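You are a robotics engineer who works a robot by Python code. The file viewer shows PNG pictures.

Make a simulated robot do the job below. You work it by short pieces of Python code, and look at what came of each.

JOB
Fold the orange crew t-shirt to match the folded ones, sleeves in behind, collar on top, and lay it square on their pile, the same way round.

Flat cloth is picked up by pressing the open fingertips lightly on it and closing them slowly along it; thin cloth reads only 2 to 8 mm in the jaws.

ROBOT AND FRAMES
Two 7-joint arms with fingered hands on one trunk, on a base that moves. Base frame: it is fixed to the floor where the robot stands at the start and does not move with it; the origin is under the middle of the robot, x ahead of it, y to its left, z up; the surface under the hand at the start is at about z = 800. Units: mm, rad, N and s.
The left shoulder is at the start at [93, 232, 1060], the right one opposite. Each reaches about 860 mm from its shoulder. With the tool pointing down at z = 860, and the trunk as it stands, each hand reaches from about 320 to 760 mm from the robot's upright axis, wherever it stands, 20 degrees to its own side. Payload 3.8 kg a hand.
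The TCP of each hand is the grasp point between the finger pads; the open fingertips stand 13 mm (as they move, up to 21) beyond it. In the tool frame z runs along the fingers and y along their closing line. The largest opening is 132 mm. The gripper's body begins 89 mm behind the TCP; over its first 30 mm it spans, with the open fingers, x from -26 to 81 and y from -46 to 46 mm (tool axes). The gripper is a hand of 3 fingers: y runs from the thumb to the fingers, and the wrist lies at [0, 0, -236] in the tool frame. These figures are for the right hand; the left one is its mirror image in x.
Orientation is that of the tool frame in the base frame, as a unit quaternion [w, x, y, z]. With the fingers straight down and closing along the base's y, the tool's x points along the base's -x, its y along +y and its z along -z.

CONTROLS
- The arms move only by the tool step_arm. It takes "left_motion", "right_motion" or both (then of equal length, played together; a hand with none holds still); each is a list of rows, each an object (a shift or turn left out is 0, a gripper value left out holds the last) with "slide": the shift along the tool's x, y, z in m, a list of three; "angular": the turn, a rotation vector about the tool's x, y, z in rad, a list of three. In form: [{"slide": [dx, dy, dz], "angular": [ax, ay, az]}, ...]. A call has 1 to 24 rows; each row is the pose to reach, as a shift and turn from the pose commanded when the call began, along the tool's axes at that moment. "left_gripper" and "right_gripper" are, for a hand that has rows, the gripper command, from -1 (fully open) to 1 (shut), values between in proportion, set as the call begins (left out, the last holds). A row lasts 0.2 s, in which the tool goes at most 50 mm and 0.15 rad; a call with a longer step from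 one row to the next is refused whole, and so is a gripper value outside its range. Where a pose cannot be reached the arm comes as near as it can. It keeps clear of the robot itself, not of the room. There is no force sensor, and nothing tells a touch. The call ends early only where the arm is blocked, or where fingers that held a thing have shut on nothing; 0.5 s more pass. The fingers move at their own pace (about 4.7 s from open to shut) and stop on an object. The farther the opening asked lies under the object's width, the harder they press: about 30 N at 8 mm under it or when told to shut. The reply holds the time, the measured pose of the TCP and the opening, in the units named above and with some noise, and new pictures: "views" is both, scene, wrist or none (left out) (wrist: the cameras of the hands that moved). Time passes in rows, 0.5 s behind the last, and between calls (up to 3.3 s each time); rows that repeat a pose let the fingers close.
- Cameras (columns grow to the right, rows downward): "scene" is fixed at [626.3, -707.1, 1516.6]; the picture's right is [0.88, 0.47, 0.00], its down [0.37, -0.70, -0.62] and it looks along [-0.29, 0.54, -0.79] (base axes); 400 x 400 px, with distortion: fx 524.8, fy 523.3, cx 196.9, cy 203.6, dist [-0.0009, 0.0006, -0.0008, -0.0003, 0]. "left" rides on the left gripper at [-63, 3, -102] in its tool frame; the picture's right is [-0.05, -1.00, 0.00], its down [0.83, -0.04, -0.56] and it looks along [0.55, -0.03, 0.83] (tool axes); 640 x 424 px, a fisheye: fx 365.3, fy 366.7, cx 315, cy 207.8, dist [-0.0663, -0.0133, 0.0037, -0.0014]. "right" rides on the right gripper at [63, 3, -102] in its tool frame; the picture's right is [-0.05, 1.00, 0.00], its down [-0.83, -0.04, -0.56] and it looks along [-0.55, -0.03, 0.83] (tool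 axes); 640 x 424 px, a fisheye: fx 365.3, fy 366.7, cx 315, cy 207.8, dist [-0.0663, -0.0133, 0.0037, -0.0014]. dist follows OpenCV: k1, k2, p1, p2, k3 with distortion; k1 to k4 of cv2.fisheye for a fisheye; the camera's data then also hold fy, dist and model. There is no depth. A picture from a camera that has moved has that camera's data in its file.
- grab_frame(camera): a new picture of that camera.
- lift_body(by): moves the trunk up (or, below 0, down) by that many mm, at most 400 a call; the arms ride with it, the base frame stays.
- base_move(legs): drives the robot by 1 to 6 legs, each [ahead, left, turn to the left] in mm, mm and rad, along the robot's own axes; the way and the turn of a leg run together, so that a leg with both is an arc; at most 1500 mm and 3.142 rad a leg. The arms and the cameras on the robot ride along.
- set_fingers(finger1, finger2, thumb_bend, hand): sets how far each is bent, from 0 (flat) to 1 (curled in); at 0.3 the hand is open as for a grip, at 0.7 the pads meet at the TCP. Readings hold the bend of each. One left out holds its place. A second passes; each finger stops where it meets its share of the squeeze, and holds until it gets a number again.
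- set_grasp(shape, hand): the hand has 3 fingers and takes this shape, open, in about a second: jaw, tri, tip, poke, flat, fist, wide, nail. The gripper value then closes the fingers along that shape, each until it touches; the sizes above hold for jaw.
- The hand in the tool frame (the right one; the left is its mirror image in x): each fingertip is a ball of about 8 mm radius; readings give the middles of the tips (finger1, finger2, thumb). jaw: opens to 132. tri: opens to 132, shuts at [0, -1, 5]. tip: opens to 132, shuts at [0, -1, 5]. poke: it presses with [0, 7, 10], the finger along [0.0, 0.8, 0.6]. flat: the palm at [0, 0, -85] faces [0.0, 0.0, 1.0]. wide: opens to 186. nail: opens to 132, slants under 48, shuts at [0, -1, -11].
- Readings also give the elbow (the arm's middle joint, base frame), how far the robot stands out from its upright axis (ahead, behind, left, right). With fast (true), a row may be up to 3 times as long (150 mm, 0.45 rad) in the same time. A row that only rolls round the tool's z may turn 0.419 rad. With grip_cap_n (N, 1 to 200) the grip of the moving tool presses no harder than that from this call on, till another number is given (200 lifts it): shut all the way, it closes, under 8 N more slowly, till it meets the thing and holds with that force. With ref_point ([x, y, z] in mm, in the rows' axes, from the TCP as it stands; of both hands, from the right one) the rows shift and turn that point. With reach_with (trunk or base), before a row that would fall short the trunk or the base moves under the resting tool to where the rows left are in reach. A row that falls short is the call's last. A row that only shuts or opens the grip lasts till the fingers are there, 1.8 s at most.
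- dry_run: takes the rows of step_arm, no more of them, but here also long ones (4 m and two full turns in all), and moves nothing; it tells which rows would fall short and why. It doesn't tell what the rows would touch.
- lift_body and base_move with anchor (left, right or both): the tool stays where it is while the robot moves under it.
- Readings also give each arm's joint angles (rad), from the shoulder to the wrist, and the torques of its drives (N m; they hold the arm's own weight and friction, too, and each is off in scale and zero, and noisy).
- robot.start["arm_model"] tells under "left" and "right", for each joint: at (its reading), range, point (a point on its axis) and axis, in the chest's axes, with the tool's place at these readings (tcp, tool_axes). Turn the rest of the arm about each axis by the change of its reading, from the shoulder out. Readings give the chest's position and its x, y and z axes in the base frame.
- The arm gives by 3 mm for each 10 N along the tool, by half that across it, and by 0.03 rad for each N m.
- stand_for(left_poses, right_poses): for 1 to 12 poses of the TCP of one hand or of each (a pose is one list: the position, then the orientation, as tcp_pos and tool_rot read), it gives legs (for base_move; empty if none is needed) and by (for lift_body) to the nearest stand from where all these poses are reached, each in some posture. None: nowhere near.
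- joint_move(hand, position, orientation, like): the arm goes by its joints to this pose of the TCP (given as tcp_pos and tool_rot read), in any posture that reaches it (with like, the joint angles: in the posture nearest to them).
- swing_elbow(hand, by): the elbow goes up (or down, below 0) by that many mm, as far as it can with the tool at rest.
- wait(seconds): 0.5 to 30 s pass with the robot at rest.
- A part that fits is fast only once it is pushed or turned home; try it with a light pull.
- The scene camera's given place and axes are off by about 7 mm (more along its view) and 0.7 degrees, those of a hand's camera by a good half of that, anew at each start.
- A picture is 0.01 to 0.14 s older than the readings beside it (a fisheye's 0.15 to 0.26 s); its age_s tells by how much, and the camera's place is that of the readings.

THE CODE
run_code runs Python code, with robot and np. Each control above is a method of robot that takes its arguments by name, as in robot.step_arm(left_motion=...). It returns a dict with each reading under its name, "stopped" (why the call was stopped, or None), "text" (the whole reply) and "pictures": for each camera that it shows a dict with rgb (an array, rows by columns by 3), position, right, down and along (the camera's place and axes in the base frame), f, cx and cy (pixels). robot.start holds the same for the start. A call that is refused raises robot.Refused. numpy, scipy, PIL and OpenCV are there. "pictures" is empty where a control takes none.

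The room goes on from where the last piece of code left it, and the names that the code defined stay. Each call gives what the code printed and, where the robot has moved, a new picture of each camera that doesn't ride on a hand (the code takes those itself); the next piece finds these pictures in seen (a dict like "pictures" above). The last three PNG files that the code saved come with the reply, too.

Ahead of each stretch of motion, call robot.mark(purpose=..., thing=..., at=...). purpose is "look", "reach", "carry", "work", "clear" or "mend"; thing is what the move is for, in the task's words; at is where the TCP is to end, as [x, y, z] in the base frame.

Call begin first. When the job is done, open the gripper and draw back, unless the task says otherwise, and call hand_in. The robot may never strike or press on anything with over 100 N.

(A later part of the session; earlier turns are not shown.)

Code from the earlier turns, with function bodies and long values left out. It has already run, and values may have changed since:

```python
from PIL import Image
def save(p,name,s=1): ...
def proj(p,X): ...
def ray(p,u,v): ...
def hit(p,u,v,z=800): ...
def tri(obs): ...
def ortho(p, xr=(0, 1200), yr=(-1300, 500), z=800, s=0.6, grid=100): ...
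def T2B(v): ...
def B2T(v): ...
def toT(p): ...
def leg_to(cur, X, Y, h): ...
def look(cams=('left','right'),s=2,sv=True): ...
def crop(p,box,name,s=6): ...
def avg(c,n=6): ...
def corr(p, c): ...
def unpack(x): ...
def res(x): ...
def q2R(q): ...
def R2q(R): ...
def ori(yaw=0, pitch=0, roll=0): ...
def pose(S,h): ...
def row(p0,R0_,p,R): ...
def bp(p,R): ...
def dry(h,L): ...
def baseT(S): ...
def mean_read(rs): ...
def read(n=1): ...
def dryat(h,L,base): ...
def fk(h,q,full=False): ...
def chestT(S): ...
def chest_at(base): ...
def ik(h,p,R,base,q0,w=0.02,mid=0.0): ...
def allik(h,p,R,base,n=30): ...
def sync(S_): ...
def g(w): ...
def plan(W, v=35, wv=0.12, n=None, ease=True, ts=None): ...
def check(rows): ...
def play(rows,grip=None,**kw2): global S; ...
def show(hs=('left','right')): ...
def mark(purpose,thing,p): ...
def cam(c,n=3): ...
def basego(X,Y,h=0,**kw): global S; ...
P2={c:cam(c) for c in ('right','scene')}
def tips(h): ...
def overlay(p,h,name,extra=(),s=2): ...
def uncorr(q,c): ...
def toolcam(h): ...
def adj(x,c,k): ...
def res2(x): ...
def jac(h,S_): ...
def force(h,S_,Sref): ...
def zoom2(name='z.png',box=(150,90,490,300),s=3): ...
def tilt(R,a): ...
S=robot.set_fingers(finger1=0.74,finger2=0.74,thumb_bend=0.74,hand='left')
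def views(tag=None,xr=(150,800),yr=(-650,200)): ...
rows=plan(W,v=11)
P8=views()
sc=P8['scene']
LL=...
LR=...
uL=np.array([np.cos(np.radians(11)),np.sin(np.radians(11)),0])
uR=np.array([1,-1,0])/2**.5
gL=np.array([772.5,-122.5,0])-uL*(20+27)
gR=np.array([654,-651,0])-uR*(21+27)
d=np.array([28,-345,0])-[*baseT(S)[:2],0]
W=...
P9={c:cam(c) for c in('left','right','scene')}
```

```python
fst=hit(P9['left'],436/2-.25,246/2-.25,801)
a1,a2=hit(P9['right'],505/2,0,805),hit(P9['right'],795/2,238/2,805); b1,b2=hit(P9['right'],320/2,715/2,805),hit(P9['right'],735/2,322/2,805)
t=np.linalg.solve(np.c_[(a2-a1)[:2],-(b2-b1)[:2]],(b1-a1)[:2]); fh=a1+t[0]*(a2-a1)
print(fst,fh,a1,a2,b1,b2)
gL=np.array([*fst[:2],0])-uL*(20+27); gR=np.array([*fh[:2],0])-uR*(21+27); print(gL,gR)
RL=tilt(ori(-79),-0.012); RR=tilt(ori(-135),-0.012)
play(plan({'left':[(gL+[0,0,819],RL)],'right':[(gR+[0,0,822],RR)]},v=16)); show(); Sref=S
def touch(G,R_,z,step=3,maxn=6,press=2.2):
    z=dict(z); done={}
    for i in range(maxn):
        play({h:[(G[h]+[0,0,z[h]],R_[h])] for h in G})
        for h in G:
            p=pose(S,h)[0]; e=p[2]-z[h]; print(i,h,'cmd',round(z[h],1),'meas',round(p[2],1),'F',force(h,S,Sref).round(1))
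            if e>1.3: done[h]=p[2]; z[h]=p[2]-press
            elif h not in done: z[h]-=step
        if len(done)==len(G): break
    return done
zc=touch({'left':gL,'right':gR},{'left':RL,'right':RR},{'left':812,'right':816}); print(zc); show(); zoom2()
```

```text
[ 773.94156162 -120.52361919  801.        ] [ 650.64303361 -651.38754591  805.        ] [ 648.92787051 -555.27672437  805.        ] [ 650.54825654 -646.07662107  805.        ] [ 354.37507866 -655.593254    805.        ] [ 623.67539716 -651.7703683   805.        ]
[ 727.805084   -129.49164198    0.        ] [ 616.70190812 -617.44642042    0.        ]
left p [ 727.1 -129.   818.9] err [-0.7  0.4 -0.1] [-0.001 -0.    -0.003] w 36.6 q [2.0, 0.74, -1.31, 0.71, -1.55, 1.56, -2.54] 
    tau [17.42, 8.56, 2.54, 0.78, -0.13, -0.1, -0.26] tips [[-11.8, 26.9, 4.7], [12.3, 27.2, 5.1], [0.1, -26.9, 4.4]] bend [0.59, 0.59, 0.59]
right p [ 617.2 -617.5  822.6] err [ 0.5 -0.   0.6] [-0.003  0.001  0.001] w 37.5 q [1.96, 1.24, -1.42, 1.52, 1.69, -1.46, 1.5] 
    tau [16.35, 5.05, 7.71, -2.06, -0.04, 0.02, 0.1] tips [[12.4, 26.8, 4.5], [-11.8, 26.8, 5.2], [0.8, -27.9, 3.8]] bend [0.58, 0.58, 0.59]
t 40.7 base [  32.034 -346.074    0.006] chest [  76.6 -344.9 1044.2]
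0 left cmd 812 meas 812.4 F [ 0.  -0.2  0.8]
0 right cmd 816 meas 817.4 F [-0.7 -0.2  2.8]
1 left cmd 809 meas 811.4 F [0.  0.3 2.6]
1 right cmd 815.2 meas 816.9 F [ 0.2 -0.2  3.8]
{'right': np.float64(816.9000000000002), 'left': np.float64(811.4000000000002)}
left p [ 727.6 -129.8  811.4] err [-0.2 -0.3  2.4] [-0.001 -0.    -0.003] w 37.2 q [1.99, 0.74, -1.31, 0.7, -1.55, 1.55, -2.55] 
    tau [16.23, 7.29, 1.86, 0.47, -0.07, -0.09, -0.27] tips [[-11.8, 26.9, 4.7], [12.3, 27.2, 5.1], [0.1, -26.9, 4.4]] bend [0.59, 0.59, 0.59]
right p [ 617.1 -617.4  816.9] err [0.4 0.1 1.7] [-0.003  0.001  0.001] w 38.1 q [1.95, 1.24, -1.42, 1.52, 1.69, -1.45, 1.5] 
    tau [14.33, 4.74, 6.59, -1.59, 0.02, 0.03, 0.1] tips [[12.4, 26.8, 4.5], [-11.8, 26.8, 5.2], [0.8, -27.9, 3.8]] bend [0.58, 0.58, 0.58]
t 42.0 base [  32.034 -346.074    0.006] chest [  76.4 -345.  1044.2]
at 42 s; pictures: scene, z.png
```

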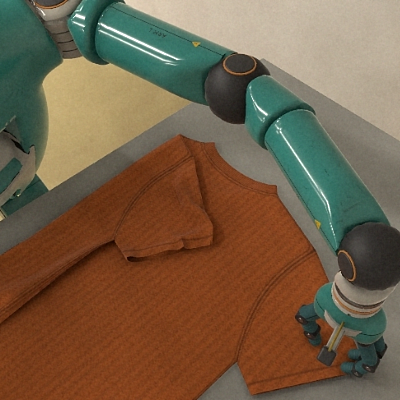

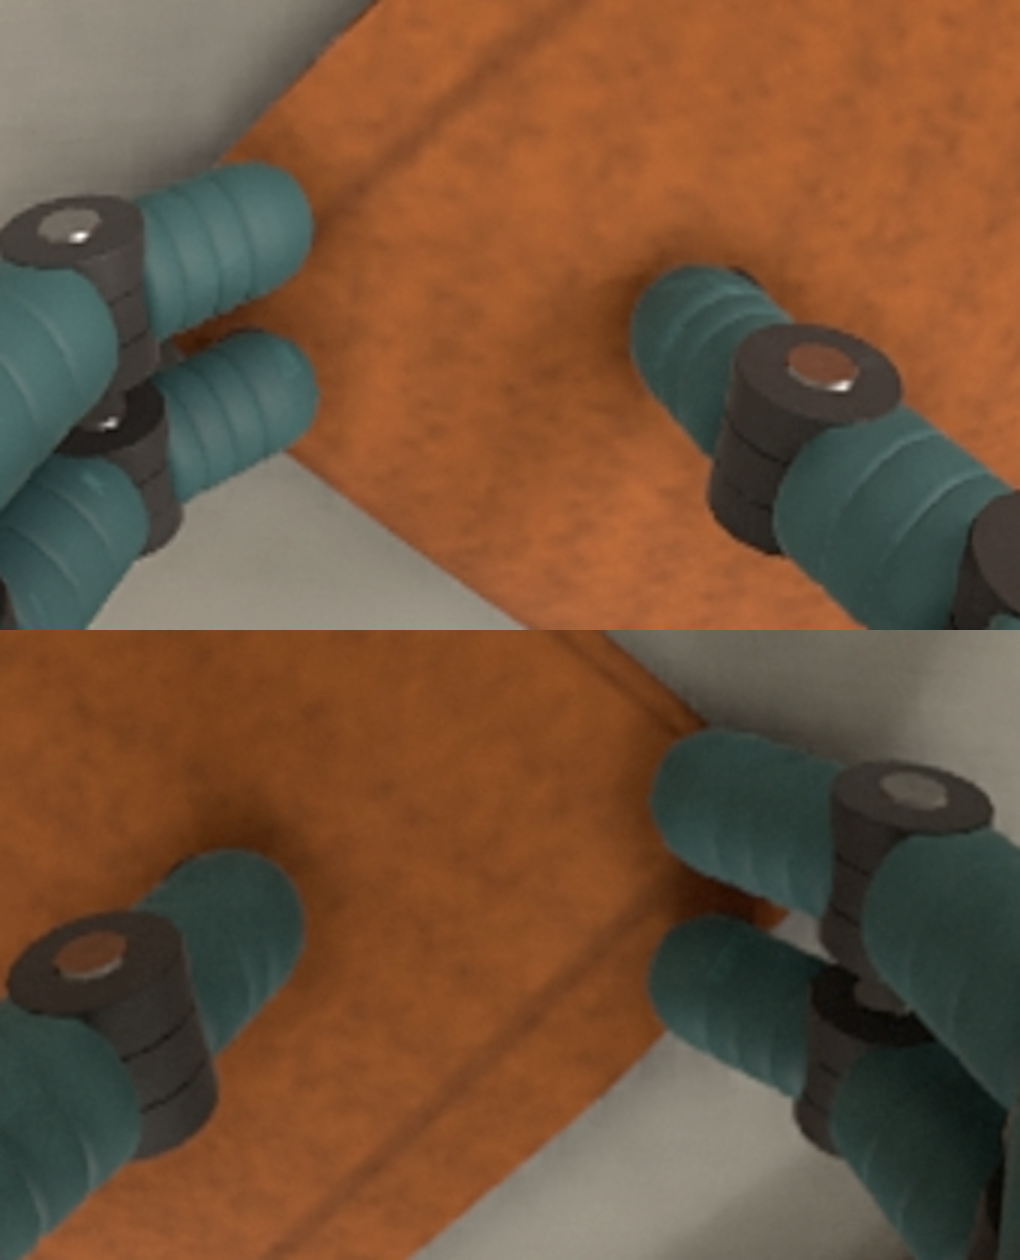

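```python
mark('work','pinch the far sleeve and hem corner',gL-uL*19+[0,0,811])
f=np.r_[np.linspace(0.1,1,8),1,1,1]
rows={'left':[(gL-uL*19*k+[0,0,809],RL) for k in f],'right':[(gR-uR*19*k+[0,0,814.6],RR) for k in f]}
play(rows,{'left':1,'right':1}); show(); zoom2()
```

```text
left p [ 709.2 -133.4  812.2] err [ 0.  -0.3  3.2] [-0.002 -0.002 -0.003] w 0.0 q [1.97, 0.82, -1.31, 0.9, -1.55, 1.54, -2.44] 
    tau [14.3, 7.19, 2.03, 0.57, -0.14, 0.04, -0.22] tips [[-12.2, 5.4, 5.7], [12.1, 5.2, 6.3], [0.3, -6.0, 4.5]] bend [0.71, 0.71, 0.7]
right p [ 603.1 -604.3  817.5] err [-0.1 -0.2  2.9] [-0.004  0.     0.001] w 0.0 q [1.95, 1.25, -1.41, 1.59, 1.68, -1.45, 1.56] 
    tau [12.55, 4.55, 5.52, -1.41, -0.11, 0.19, 0.12] tips [[11.6, -3.8, 3.9], [-11.9, 5.2, 5.8], [0.1, -6.2, 4.0]] bend [0.75, 0.71, 0.7]
t 44.4 base [  32.034 -346.074    0.006] chest [  76.1 -344.9 1044.2]
at 45 s; pictures: scene, z.png
```

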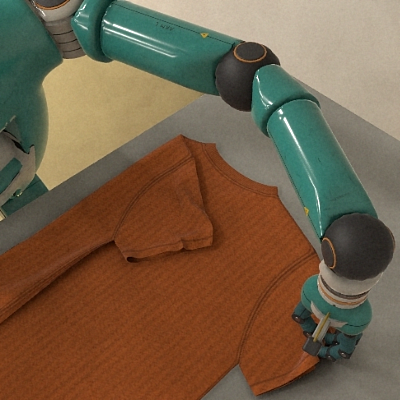

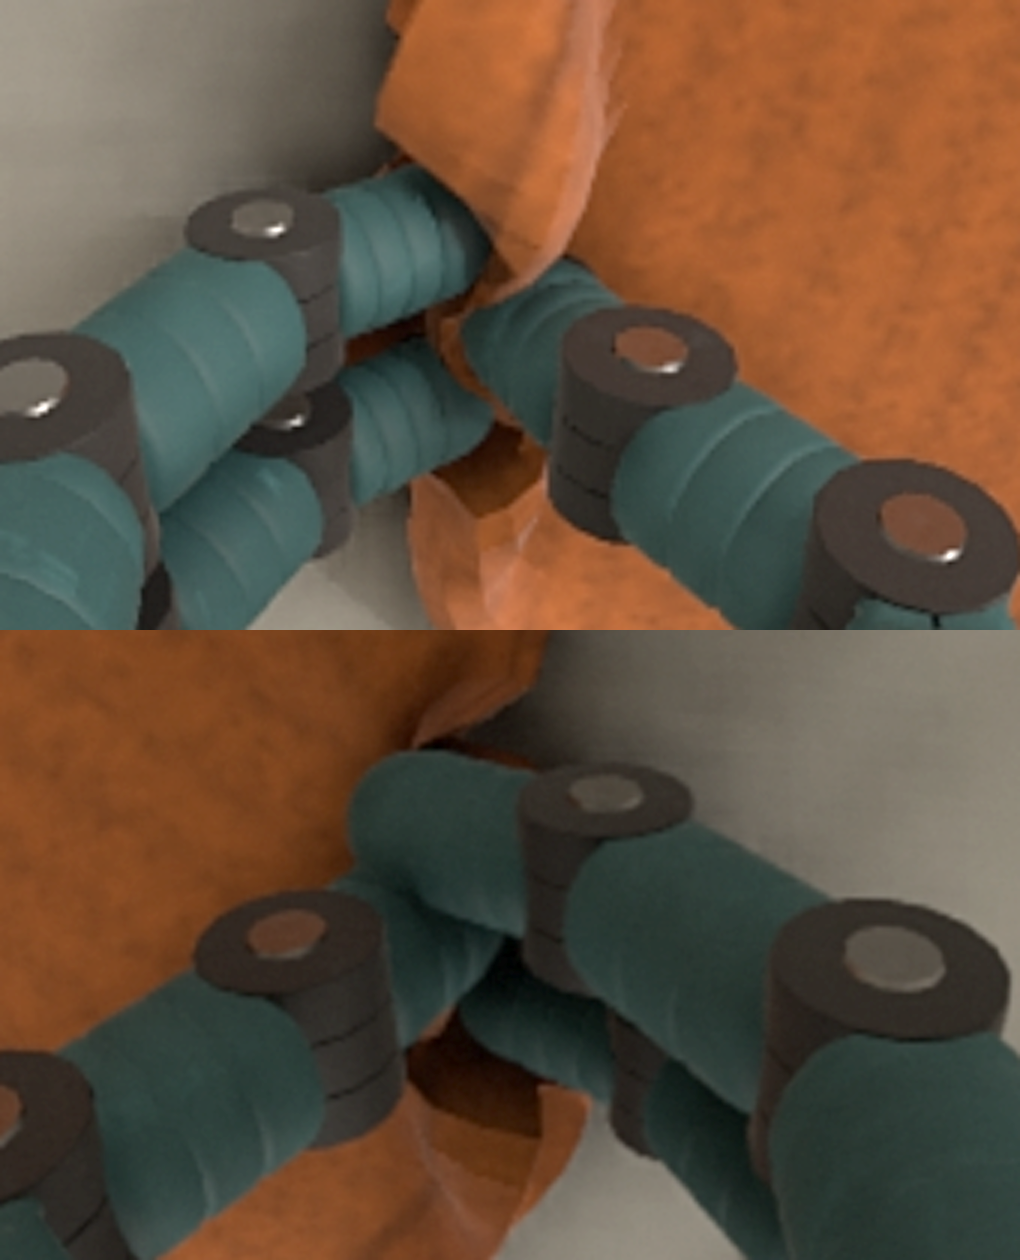

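```python
mark('work','fold the far side and sleeve of the orange t-shirt in',(678,-133,850))
W={'left':[((700,-133,828),ori(-79)),((678,-133,852),ori(-80))],'right':[((601,-604,828),ori(-133)),((594,-604,843),ori(-128))]}
play(plan(W,v=14)); show(); P10=views()
```

```text
left p [ 677.9 -132.7  852. ] err [-0.1  0.3  0. ] [-0.    -0.003  0.   ] w 0.0 q [1.99, 0.94, -1.28, 1.12, -1.51, 1.61, -2.34] 
    tau [16.2, 8.29, 3.69, -0.01, -0.12, 0.16, -0.26] tips [[-12.2, 5.9, 6.2], [12.4, 3.9, 5.6], [0.3, -6.0, 4.5]] bend [0.71, 0.71, 0.7]
right p [ 594.4 -603.4  843.7] err [0.4 0.6 0.7] [-0.002 -0.001 -0.003] w 0.0 q [1.98, 1.28, -1.39, 1.62, 1.72, -1.5, 1.45] 
    tau [15.19, 5.57, 7.7, -1.71, -0.08, 0.0, 0.07] tips [[12.3, -5.0, 2.7], [-12.0, 3.5, 6.4], [0.4, -4.9, 3.9]] bend [0.75, 0.71, 0.7]
t 46.5 base [  32.034 -346.074    0.006] chest [  76.1 -344.9 1046.4]
at 47 s; pictures: scene, hands.png, o.png
```

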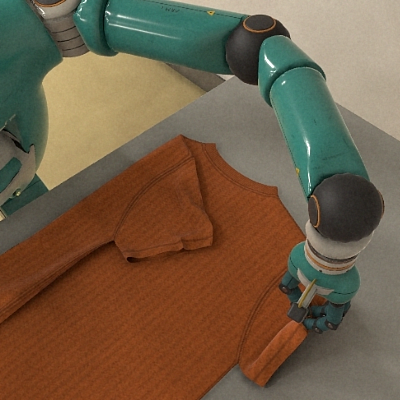

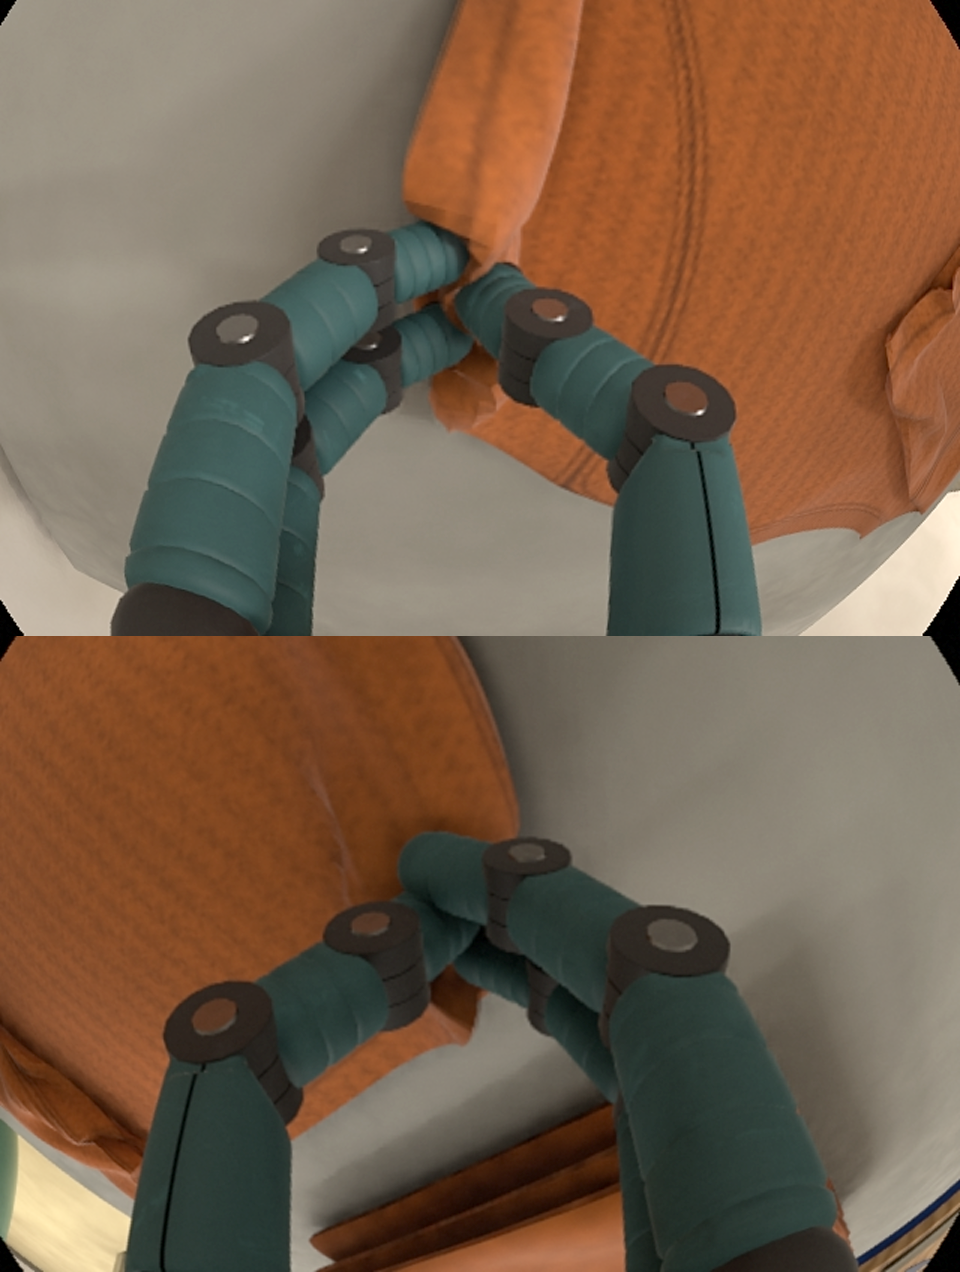

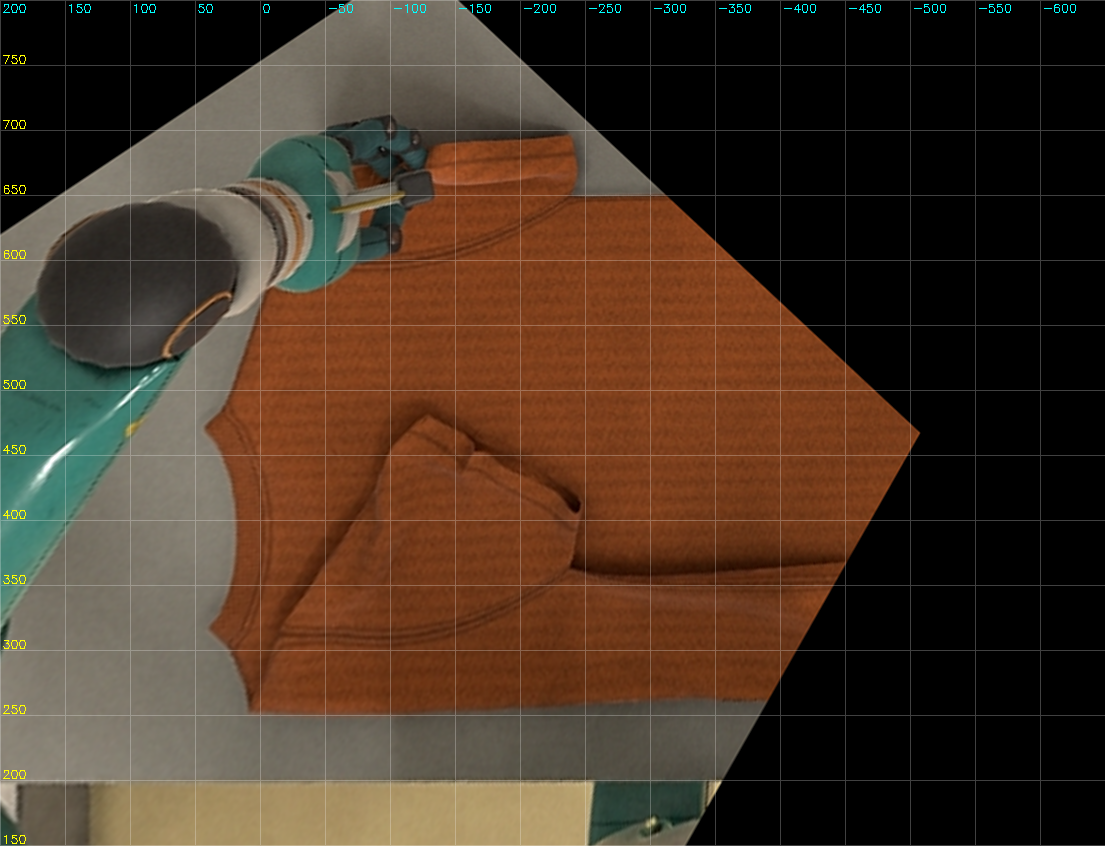

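```python
W={'left':[((610,-133,925),ori(-84)),((533,-133,976),ori(-90,-3)),((457,-133,936),ori(-96,-12)),((400,-133,876),ori(-101,-20))],
   'right':[((572,-603,874),ori(-112)),((540,-603,889),ori(-88)),((508,-603,876),ori(-64)),((490,-603,852),ori(-47,-3))]}
rows=plan(W,v=22); print(len(rows['left']),check(rows))
mark('work','fold the far side and sleeve of the orange t-shirt in',(400,-133,876))
play(rows); show(); P11=views()
def hortho(Q,xr=(220,620),z=812):
    Image.fromarray(np.hstack([ortho(Q['left'],xr=xr,yr=(-300,100),z=z,s=1.6,grid=50),ortho(Q['right'],xr=xr,yr=(-750,-400),z=z,s=1.6,grid=50)])).save('o2.png')
hortho(P11)
```

```text
18 ['every row is in reach']
left p [ 399.7 -133.3  876. ] err [-0.3 -0.3  0. ] [-0.003 -0.001 -0.002] w 0.0 q [1.9, 1.37, -1.18, 2.1, -1.09, 1.71, -2.14] 
    tau [10.66, 7.57, 4.28, -0.17, 0.16, 0.07, -0.2] tips [[-12.2, 5.9, 6.2], [12.4, 3.9, 5.6], [0.3, -6.0, 4.5]] bend [0.71, 0.71, 0.7]
right p [ 490.  -602.9  852.5] err [0.  0.1 0.5] [-0.001  0.002  0.   ] w 0.0 q [1.94, 1.48, -1.32, 2.02, 1.78, -1.52, 0.24] 
    tau [11.34, 5.13, 7.21, -1.7, 0.08, 0.14, 0.1] tips [[11.3, -6.1, -0.3], [-12.4, -4.4, 1.5], [-0.5, -0.1, -1.8]] bend [0.77, 0.75, 0.74]
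t 54.8 base [  32.034 -346.074    0.006] chest [  76.7 -345.1 1043.8]
at 56 s; pictures: scene, hands.png, o.png, o2.png
```

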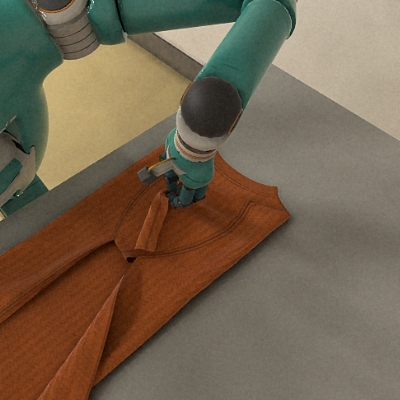

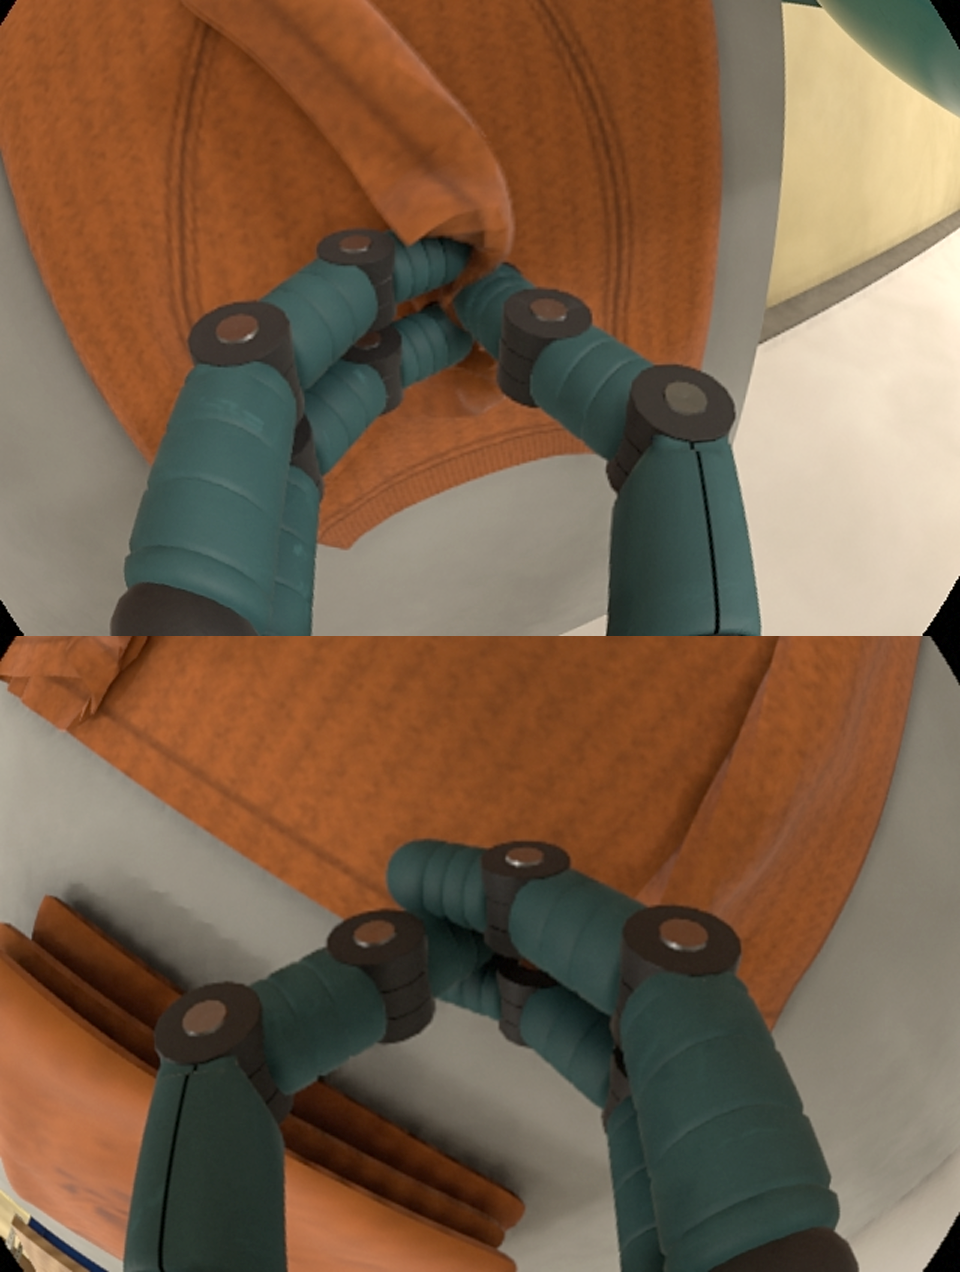

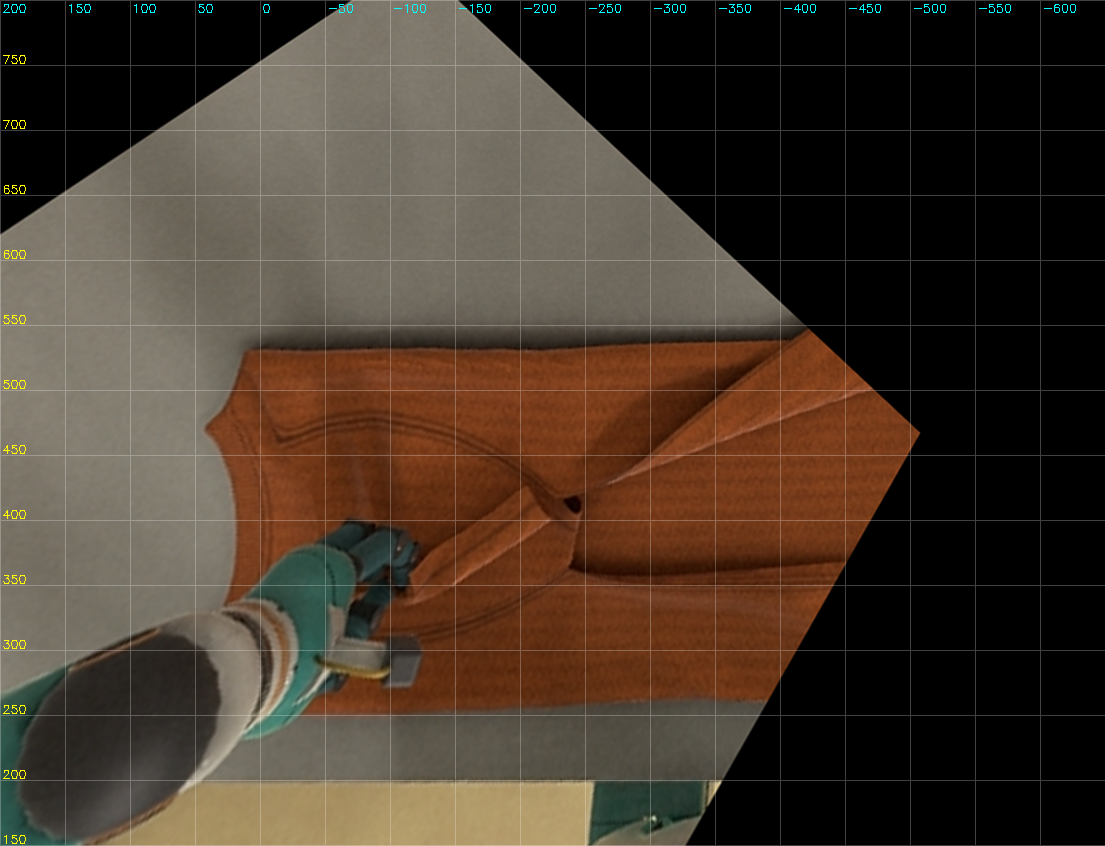

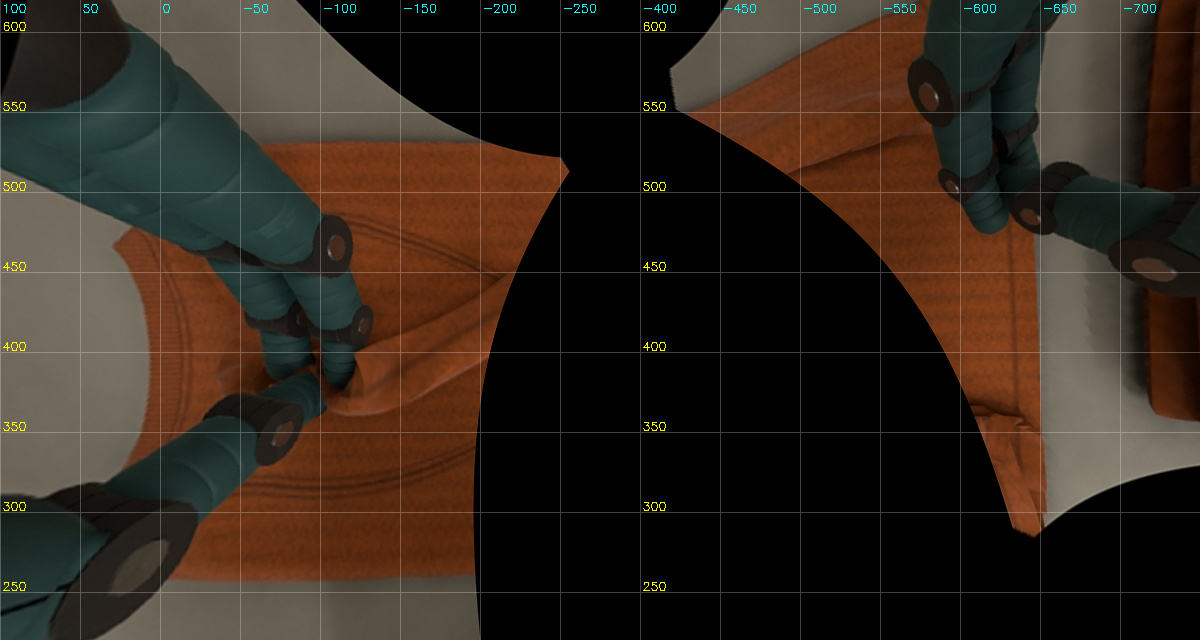

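```python
W={'left':[((393,-133,856),ori(-101,-20)),((385,-133,834),ori(-101,-20))],
   'right':[((540,-603,878),ori(-90)),((590,-605,885),ori(-135))]}
rows=plan(W,v=22); print(len(rows['left']),check(rows))
mark('mend','far hem corner of the orange t-shirt',(590,-605,885))
play(rows,{'right':g(46)}); show(); P12=views()
Image.fromarray(ortho(P12['right'],xr=(420,720),yr=(-750,-450),z=808,s=3,grid=50)).save('o2.png')
```

```text
15 ['every row is in reach']
left p [ 385.1 -133.5  833.3] err [ 0.1 -0.5 -0.7] [-0.001  0.    -0.002] w 0.0 q [1.81, 1.38, -1.21, 2.16, -1.18, 1.63, -2.12] 
    tau [10.67, 8.72, 4.09, 0.27, 0.16, 0.28, -0.21] tips [[-12.2, 5.9, 6.2], [12.4, 3.9, 5.6], [0.3, -6.0, 4.5]] bend [0.71, 0.71, 0.7]
right p [ 589.7 -605.2  885.1] err [-0.3 -0.2  0.1] [-0.005 -0.003  0.001] w 45.3 q [2.07, 1.31, -1.39, 1.62, 1.77, -1.58, 1.57] 
    tau [15.36, 4.54, 7.26, -1.91, -0.21, 0.2, 0.12] tips [[11.7, 31.4, 5.8], [-11.9, 31.6, 4.3], [-0.1, -31.9, 4.4]] bend [0.56, 0.56, 0.56]
t 61.2 base [  32.034 -346.074    0.006] chest [  76.8 -345.1 1043.7]
at 62 s; pictures: scene, hands.png, o.png, o2.png
```

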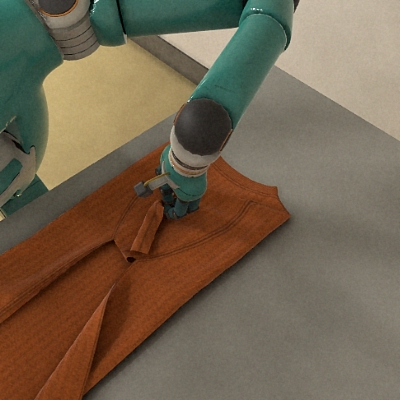

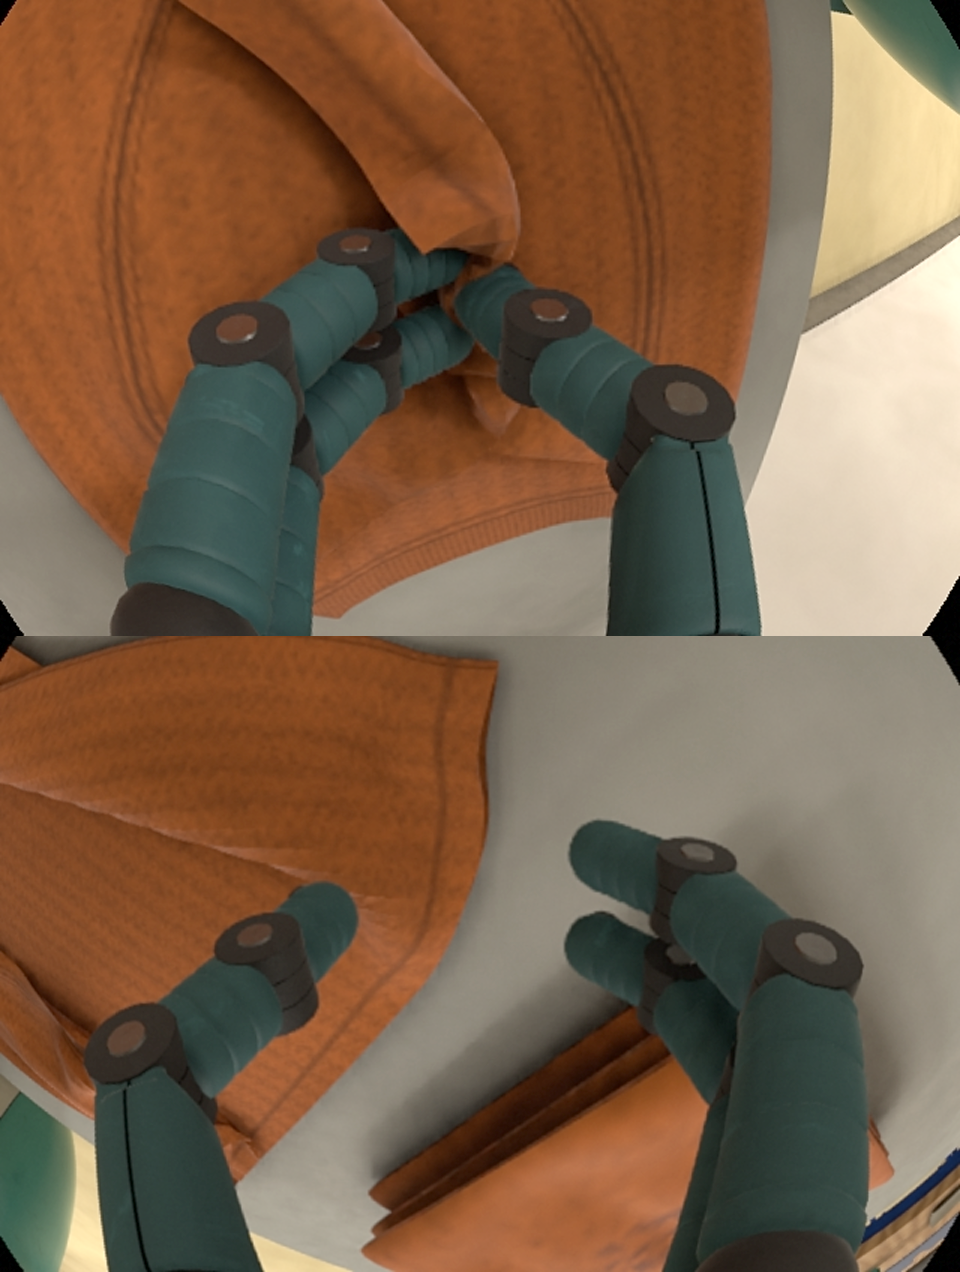

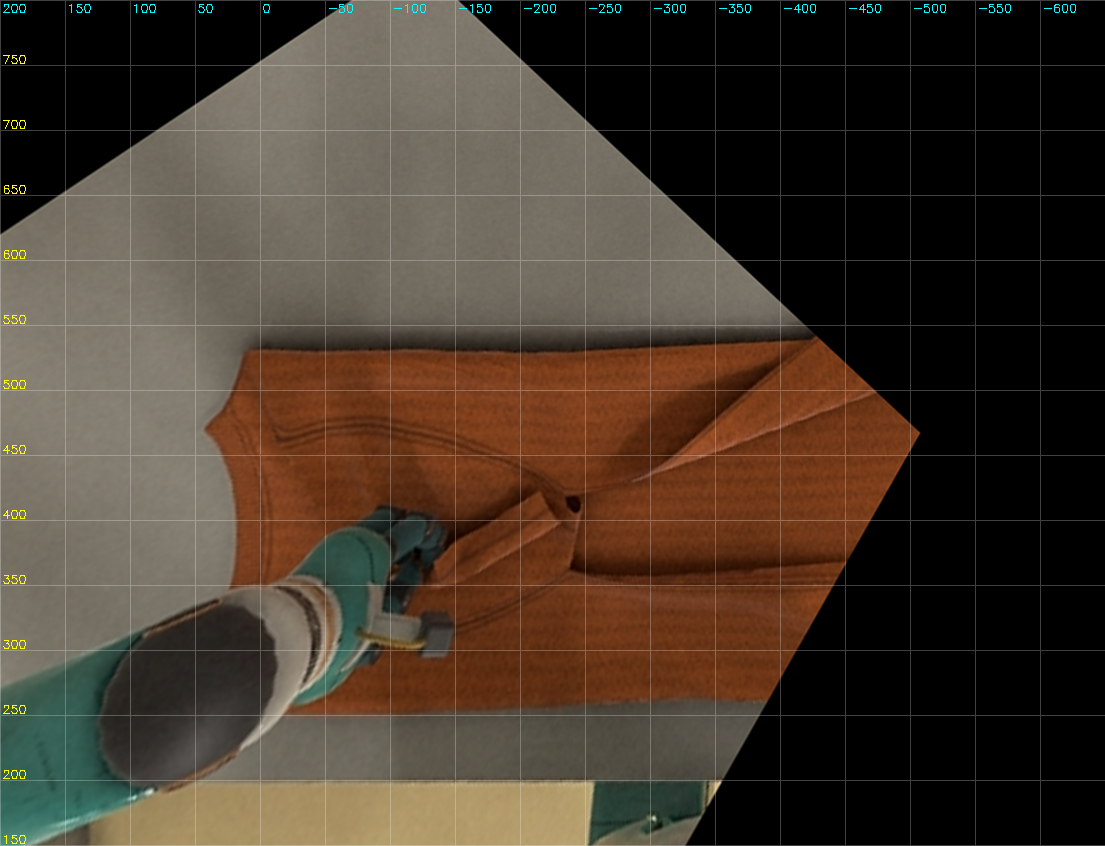

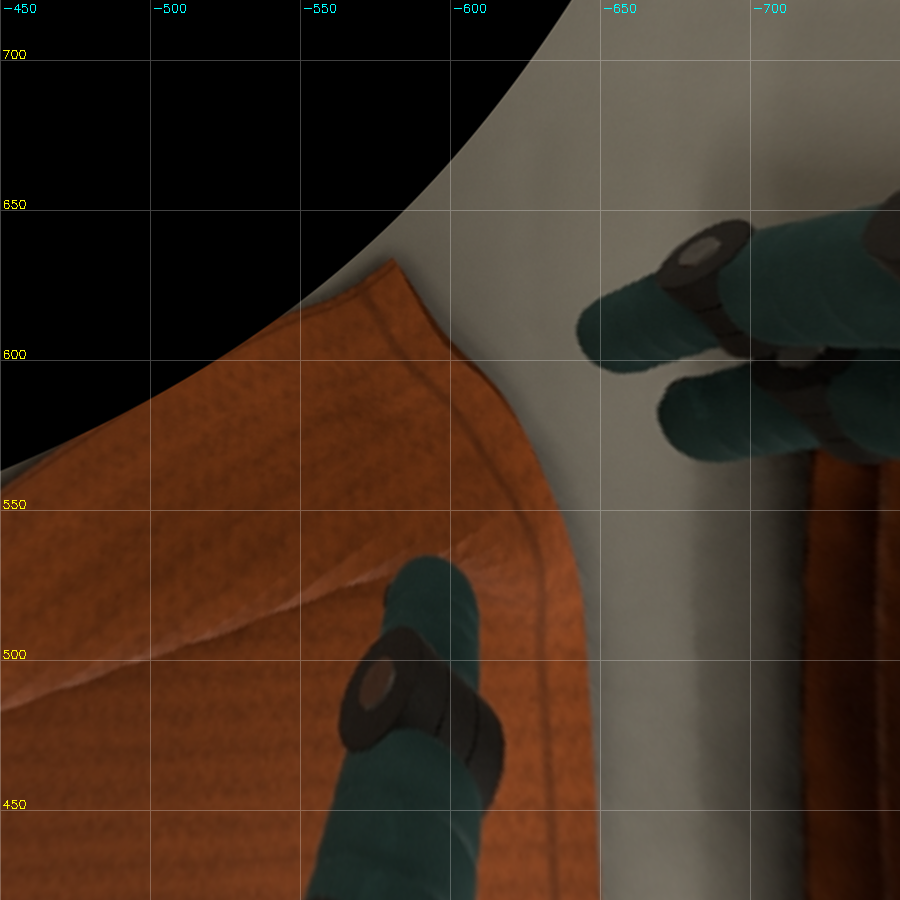

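```python
gR=np.array([583,-562,0.]); RR=tilt(ori(-122),-0.012)
mark('mend','far hem corner of the orange t-shirt',gR+[0,0,817])
play(plan({'right':[(gR+[2,-6,850],ori(-124)),(gR+[0,0,826],RR)]},v=18)); Sref=S
zc=touch({'right':gR},{'right':RR},{'right':815.5}); print(zc); show(['right']); zoom2()
```

```text
0 right cmd 815.5 meas 817.0 F [ 0.2 -0.2  3.3]
{'right': np.float64(817.0000000000002)}
right p [ 582.6 -561.5  817. ] err [-0.4  0.5  1.5] [-0.002  0.004  0.003] w 45.3 q [1.99, 1.22, -1.44, 1.7, 1.68, -1.44, 1.48] 
    tau [13.21, 5.15, 6.67, -1.4, -0.12, 0.26, 0.04] tips [[11.7, 31.4, 5.8], [-11.9, 31.6, 4.3], [0.1, -31.7, 4.2]] bend [0.56, 0.56, 0.56]
t 64.4 base [  32.034 -346.074    0.006] chest [  76.6 -345.  1043.4]
at 65 s; pictures: scene, z.png
```

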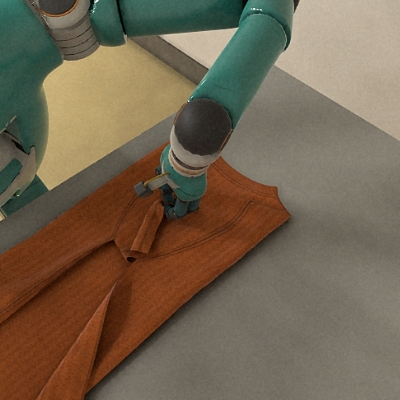

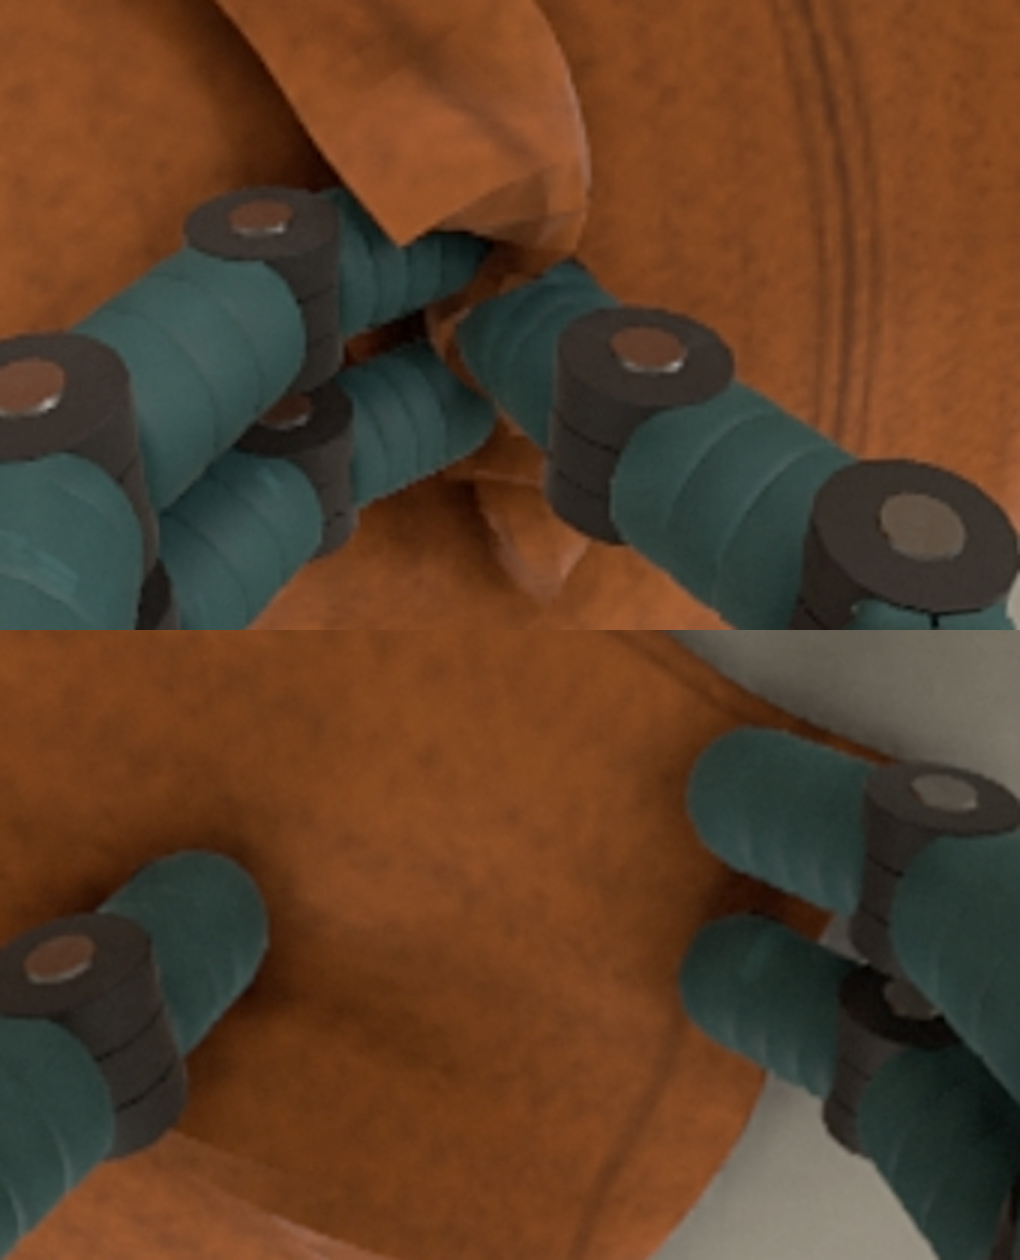

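```python
play({'right':[(gR+[0,0,814.4],RR)]*11},{'right':1}); show(['right']); zoom2()
```

```text
right p [ 582.9 -561.6  816.7] err [-0.1  0.4  2.3] [-0.003  0.005  0.003] w 0.0 q [1.99, 1.22, -1.44, 1.7, 1.68, -1.44, 1.48] 
    tau [13.02, 4.56, 5.57, -2.04, -0.58, 0.04, 0.14] tips [[12.0, 2.7, 4.8], [-11.9, 4.3, 4.7], [-0.4, -10.7, 4.4]] bend [0.72, 0.72, 0.69]
t 70.8 base [  32.034 -346.074    0.006] chest [  76.5 -344.9 1043.3]
at 71 s; pictures: scene, z.png
```

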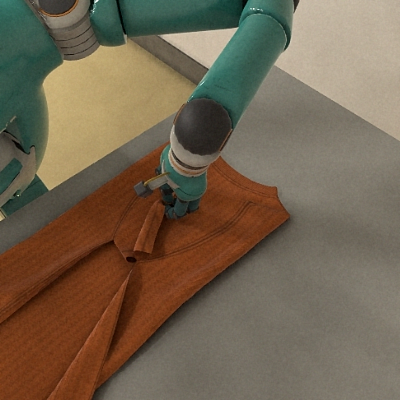

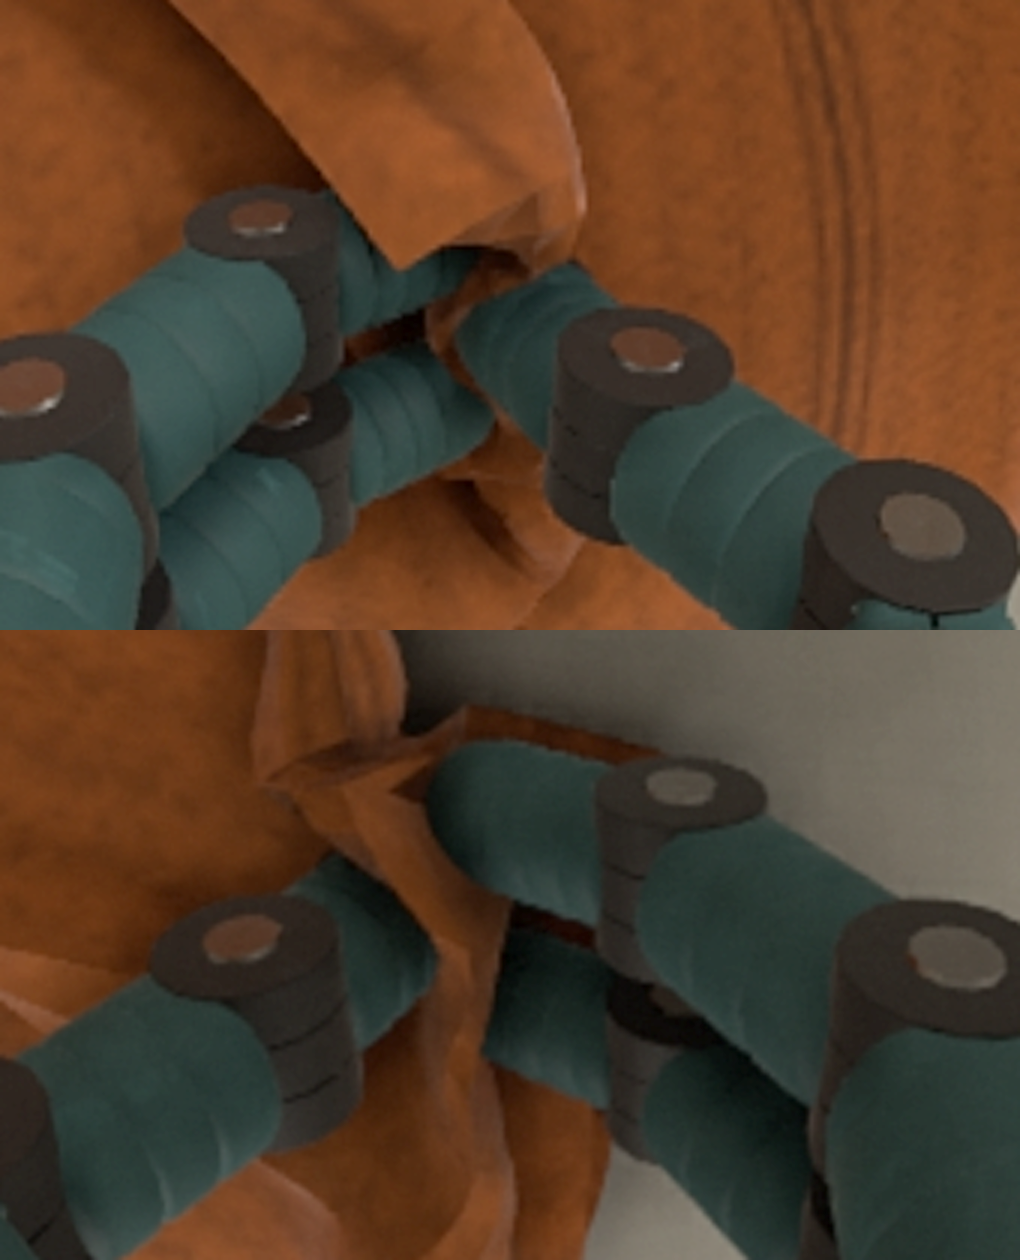

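```python
W={'right':[((570,-562,848),ori(-112)),((540,-568,878),ori(-85)),((505,-576,868),ori(-58)),((478,-583,842),ori(-38,-4))]}
rows=plan(W,v=20); print(len(rows['right']),check(rows))
mark('work','fold the far side of the orange t-shirt in',(478,-583,842))
play(rows); show(); P13=views(); hortho(P13)
```

```text
15 ['every row is in reach']
left p [ 384.9 -133.1  834. ] err [-0.1 -0.1  0. ] [-0.003 -0.001 -0.002] w 0.0 q [1.81, 1.38, -1.21, 2.16, -1.18, 1.62, -2.12] 
    tau [9.86, 7.59, 3.67, 0.18, 0.05, 0.13, -0.23] tips [[-11.8, 5.7, 7.2], [12.4, 3.9, 5.6], [0.3, -6.0, 4.5]] bend [0.7, 0.71, 0.7]
right p [ 478.4 -583.1  842.8] err [ 0.4 -0.1  0.8] [ 0.    -0.001 -0.   ] w 0.0 q [1.92, 1.44, -1.31, 2.06, 1.77, -1.52, 0.15] 
    tau [12.13, 4.71, 6.91, -2.31, -0.01, -0.22, 0.07] tips [[12.0, 2.7, 4.8], [-11.9, 2.9, 3.4], [-0.4, -10.7, 4.4]] bend [0.72, 0.72, 0.69]
t 76.0 base [  32.034 -346.074    0.006] chest [  76.6 -345.1 1044.3]
at 77 s; pictures: scene, hands.png, o.png, o2.png
```

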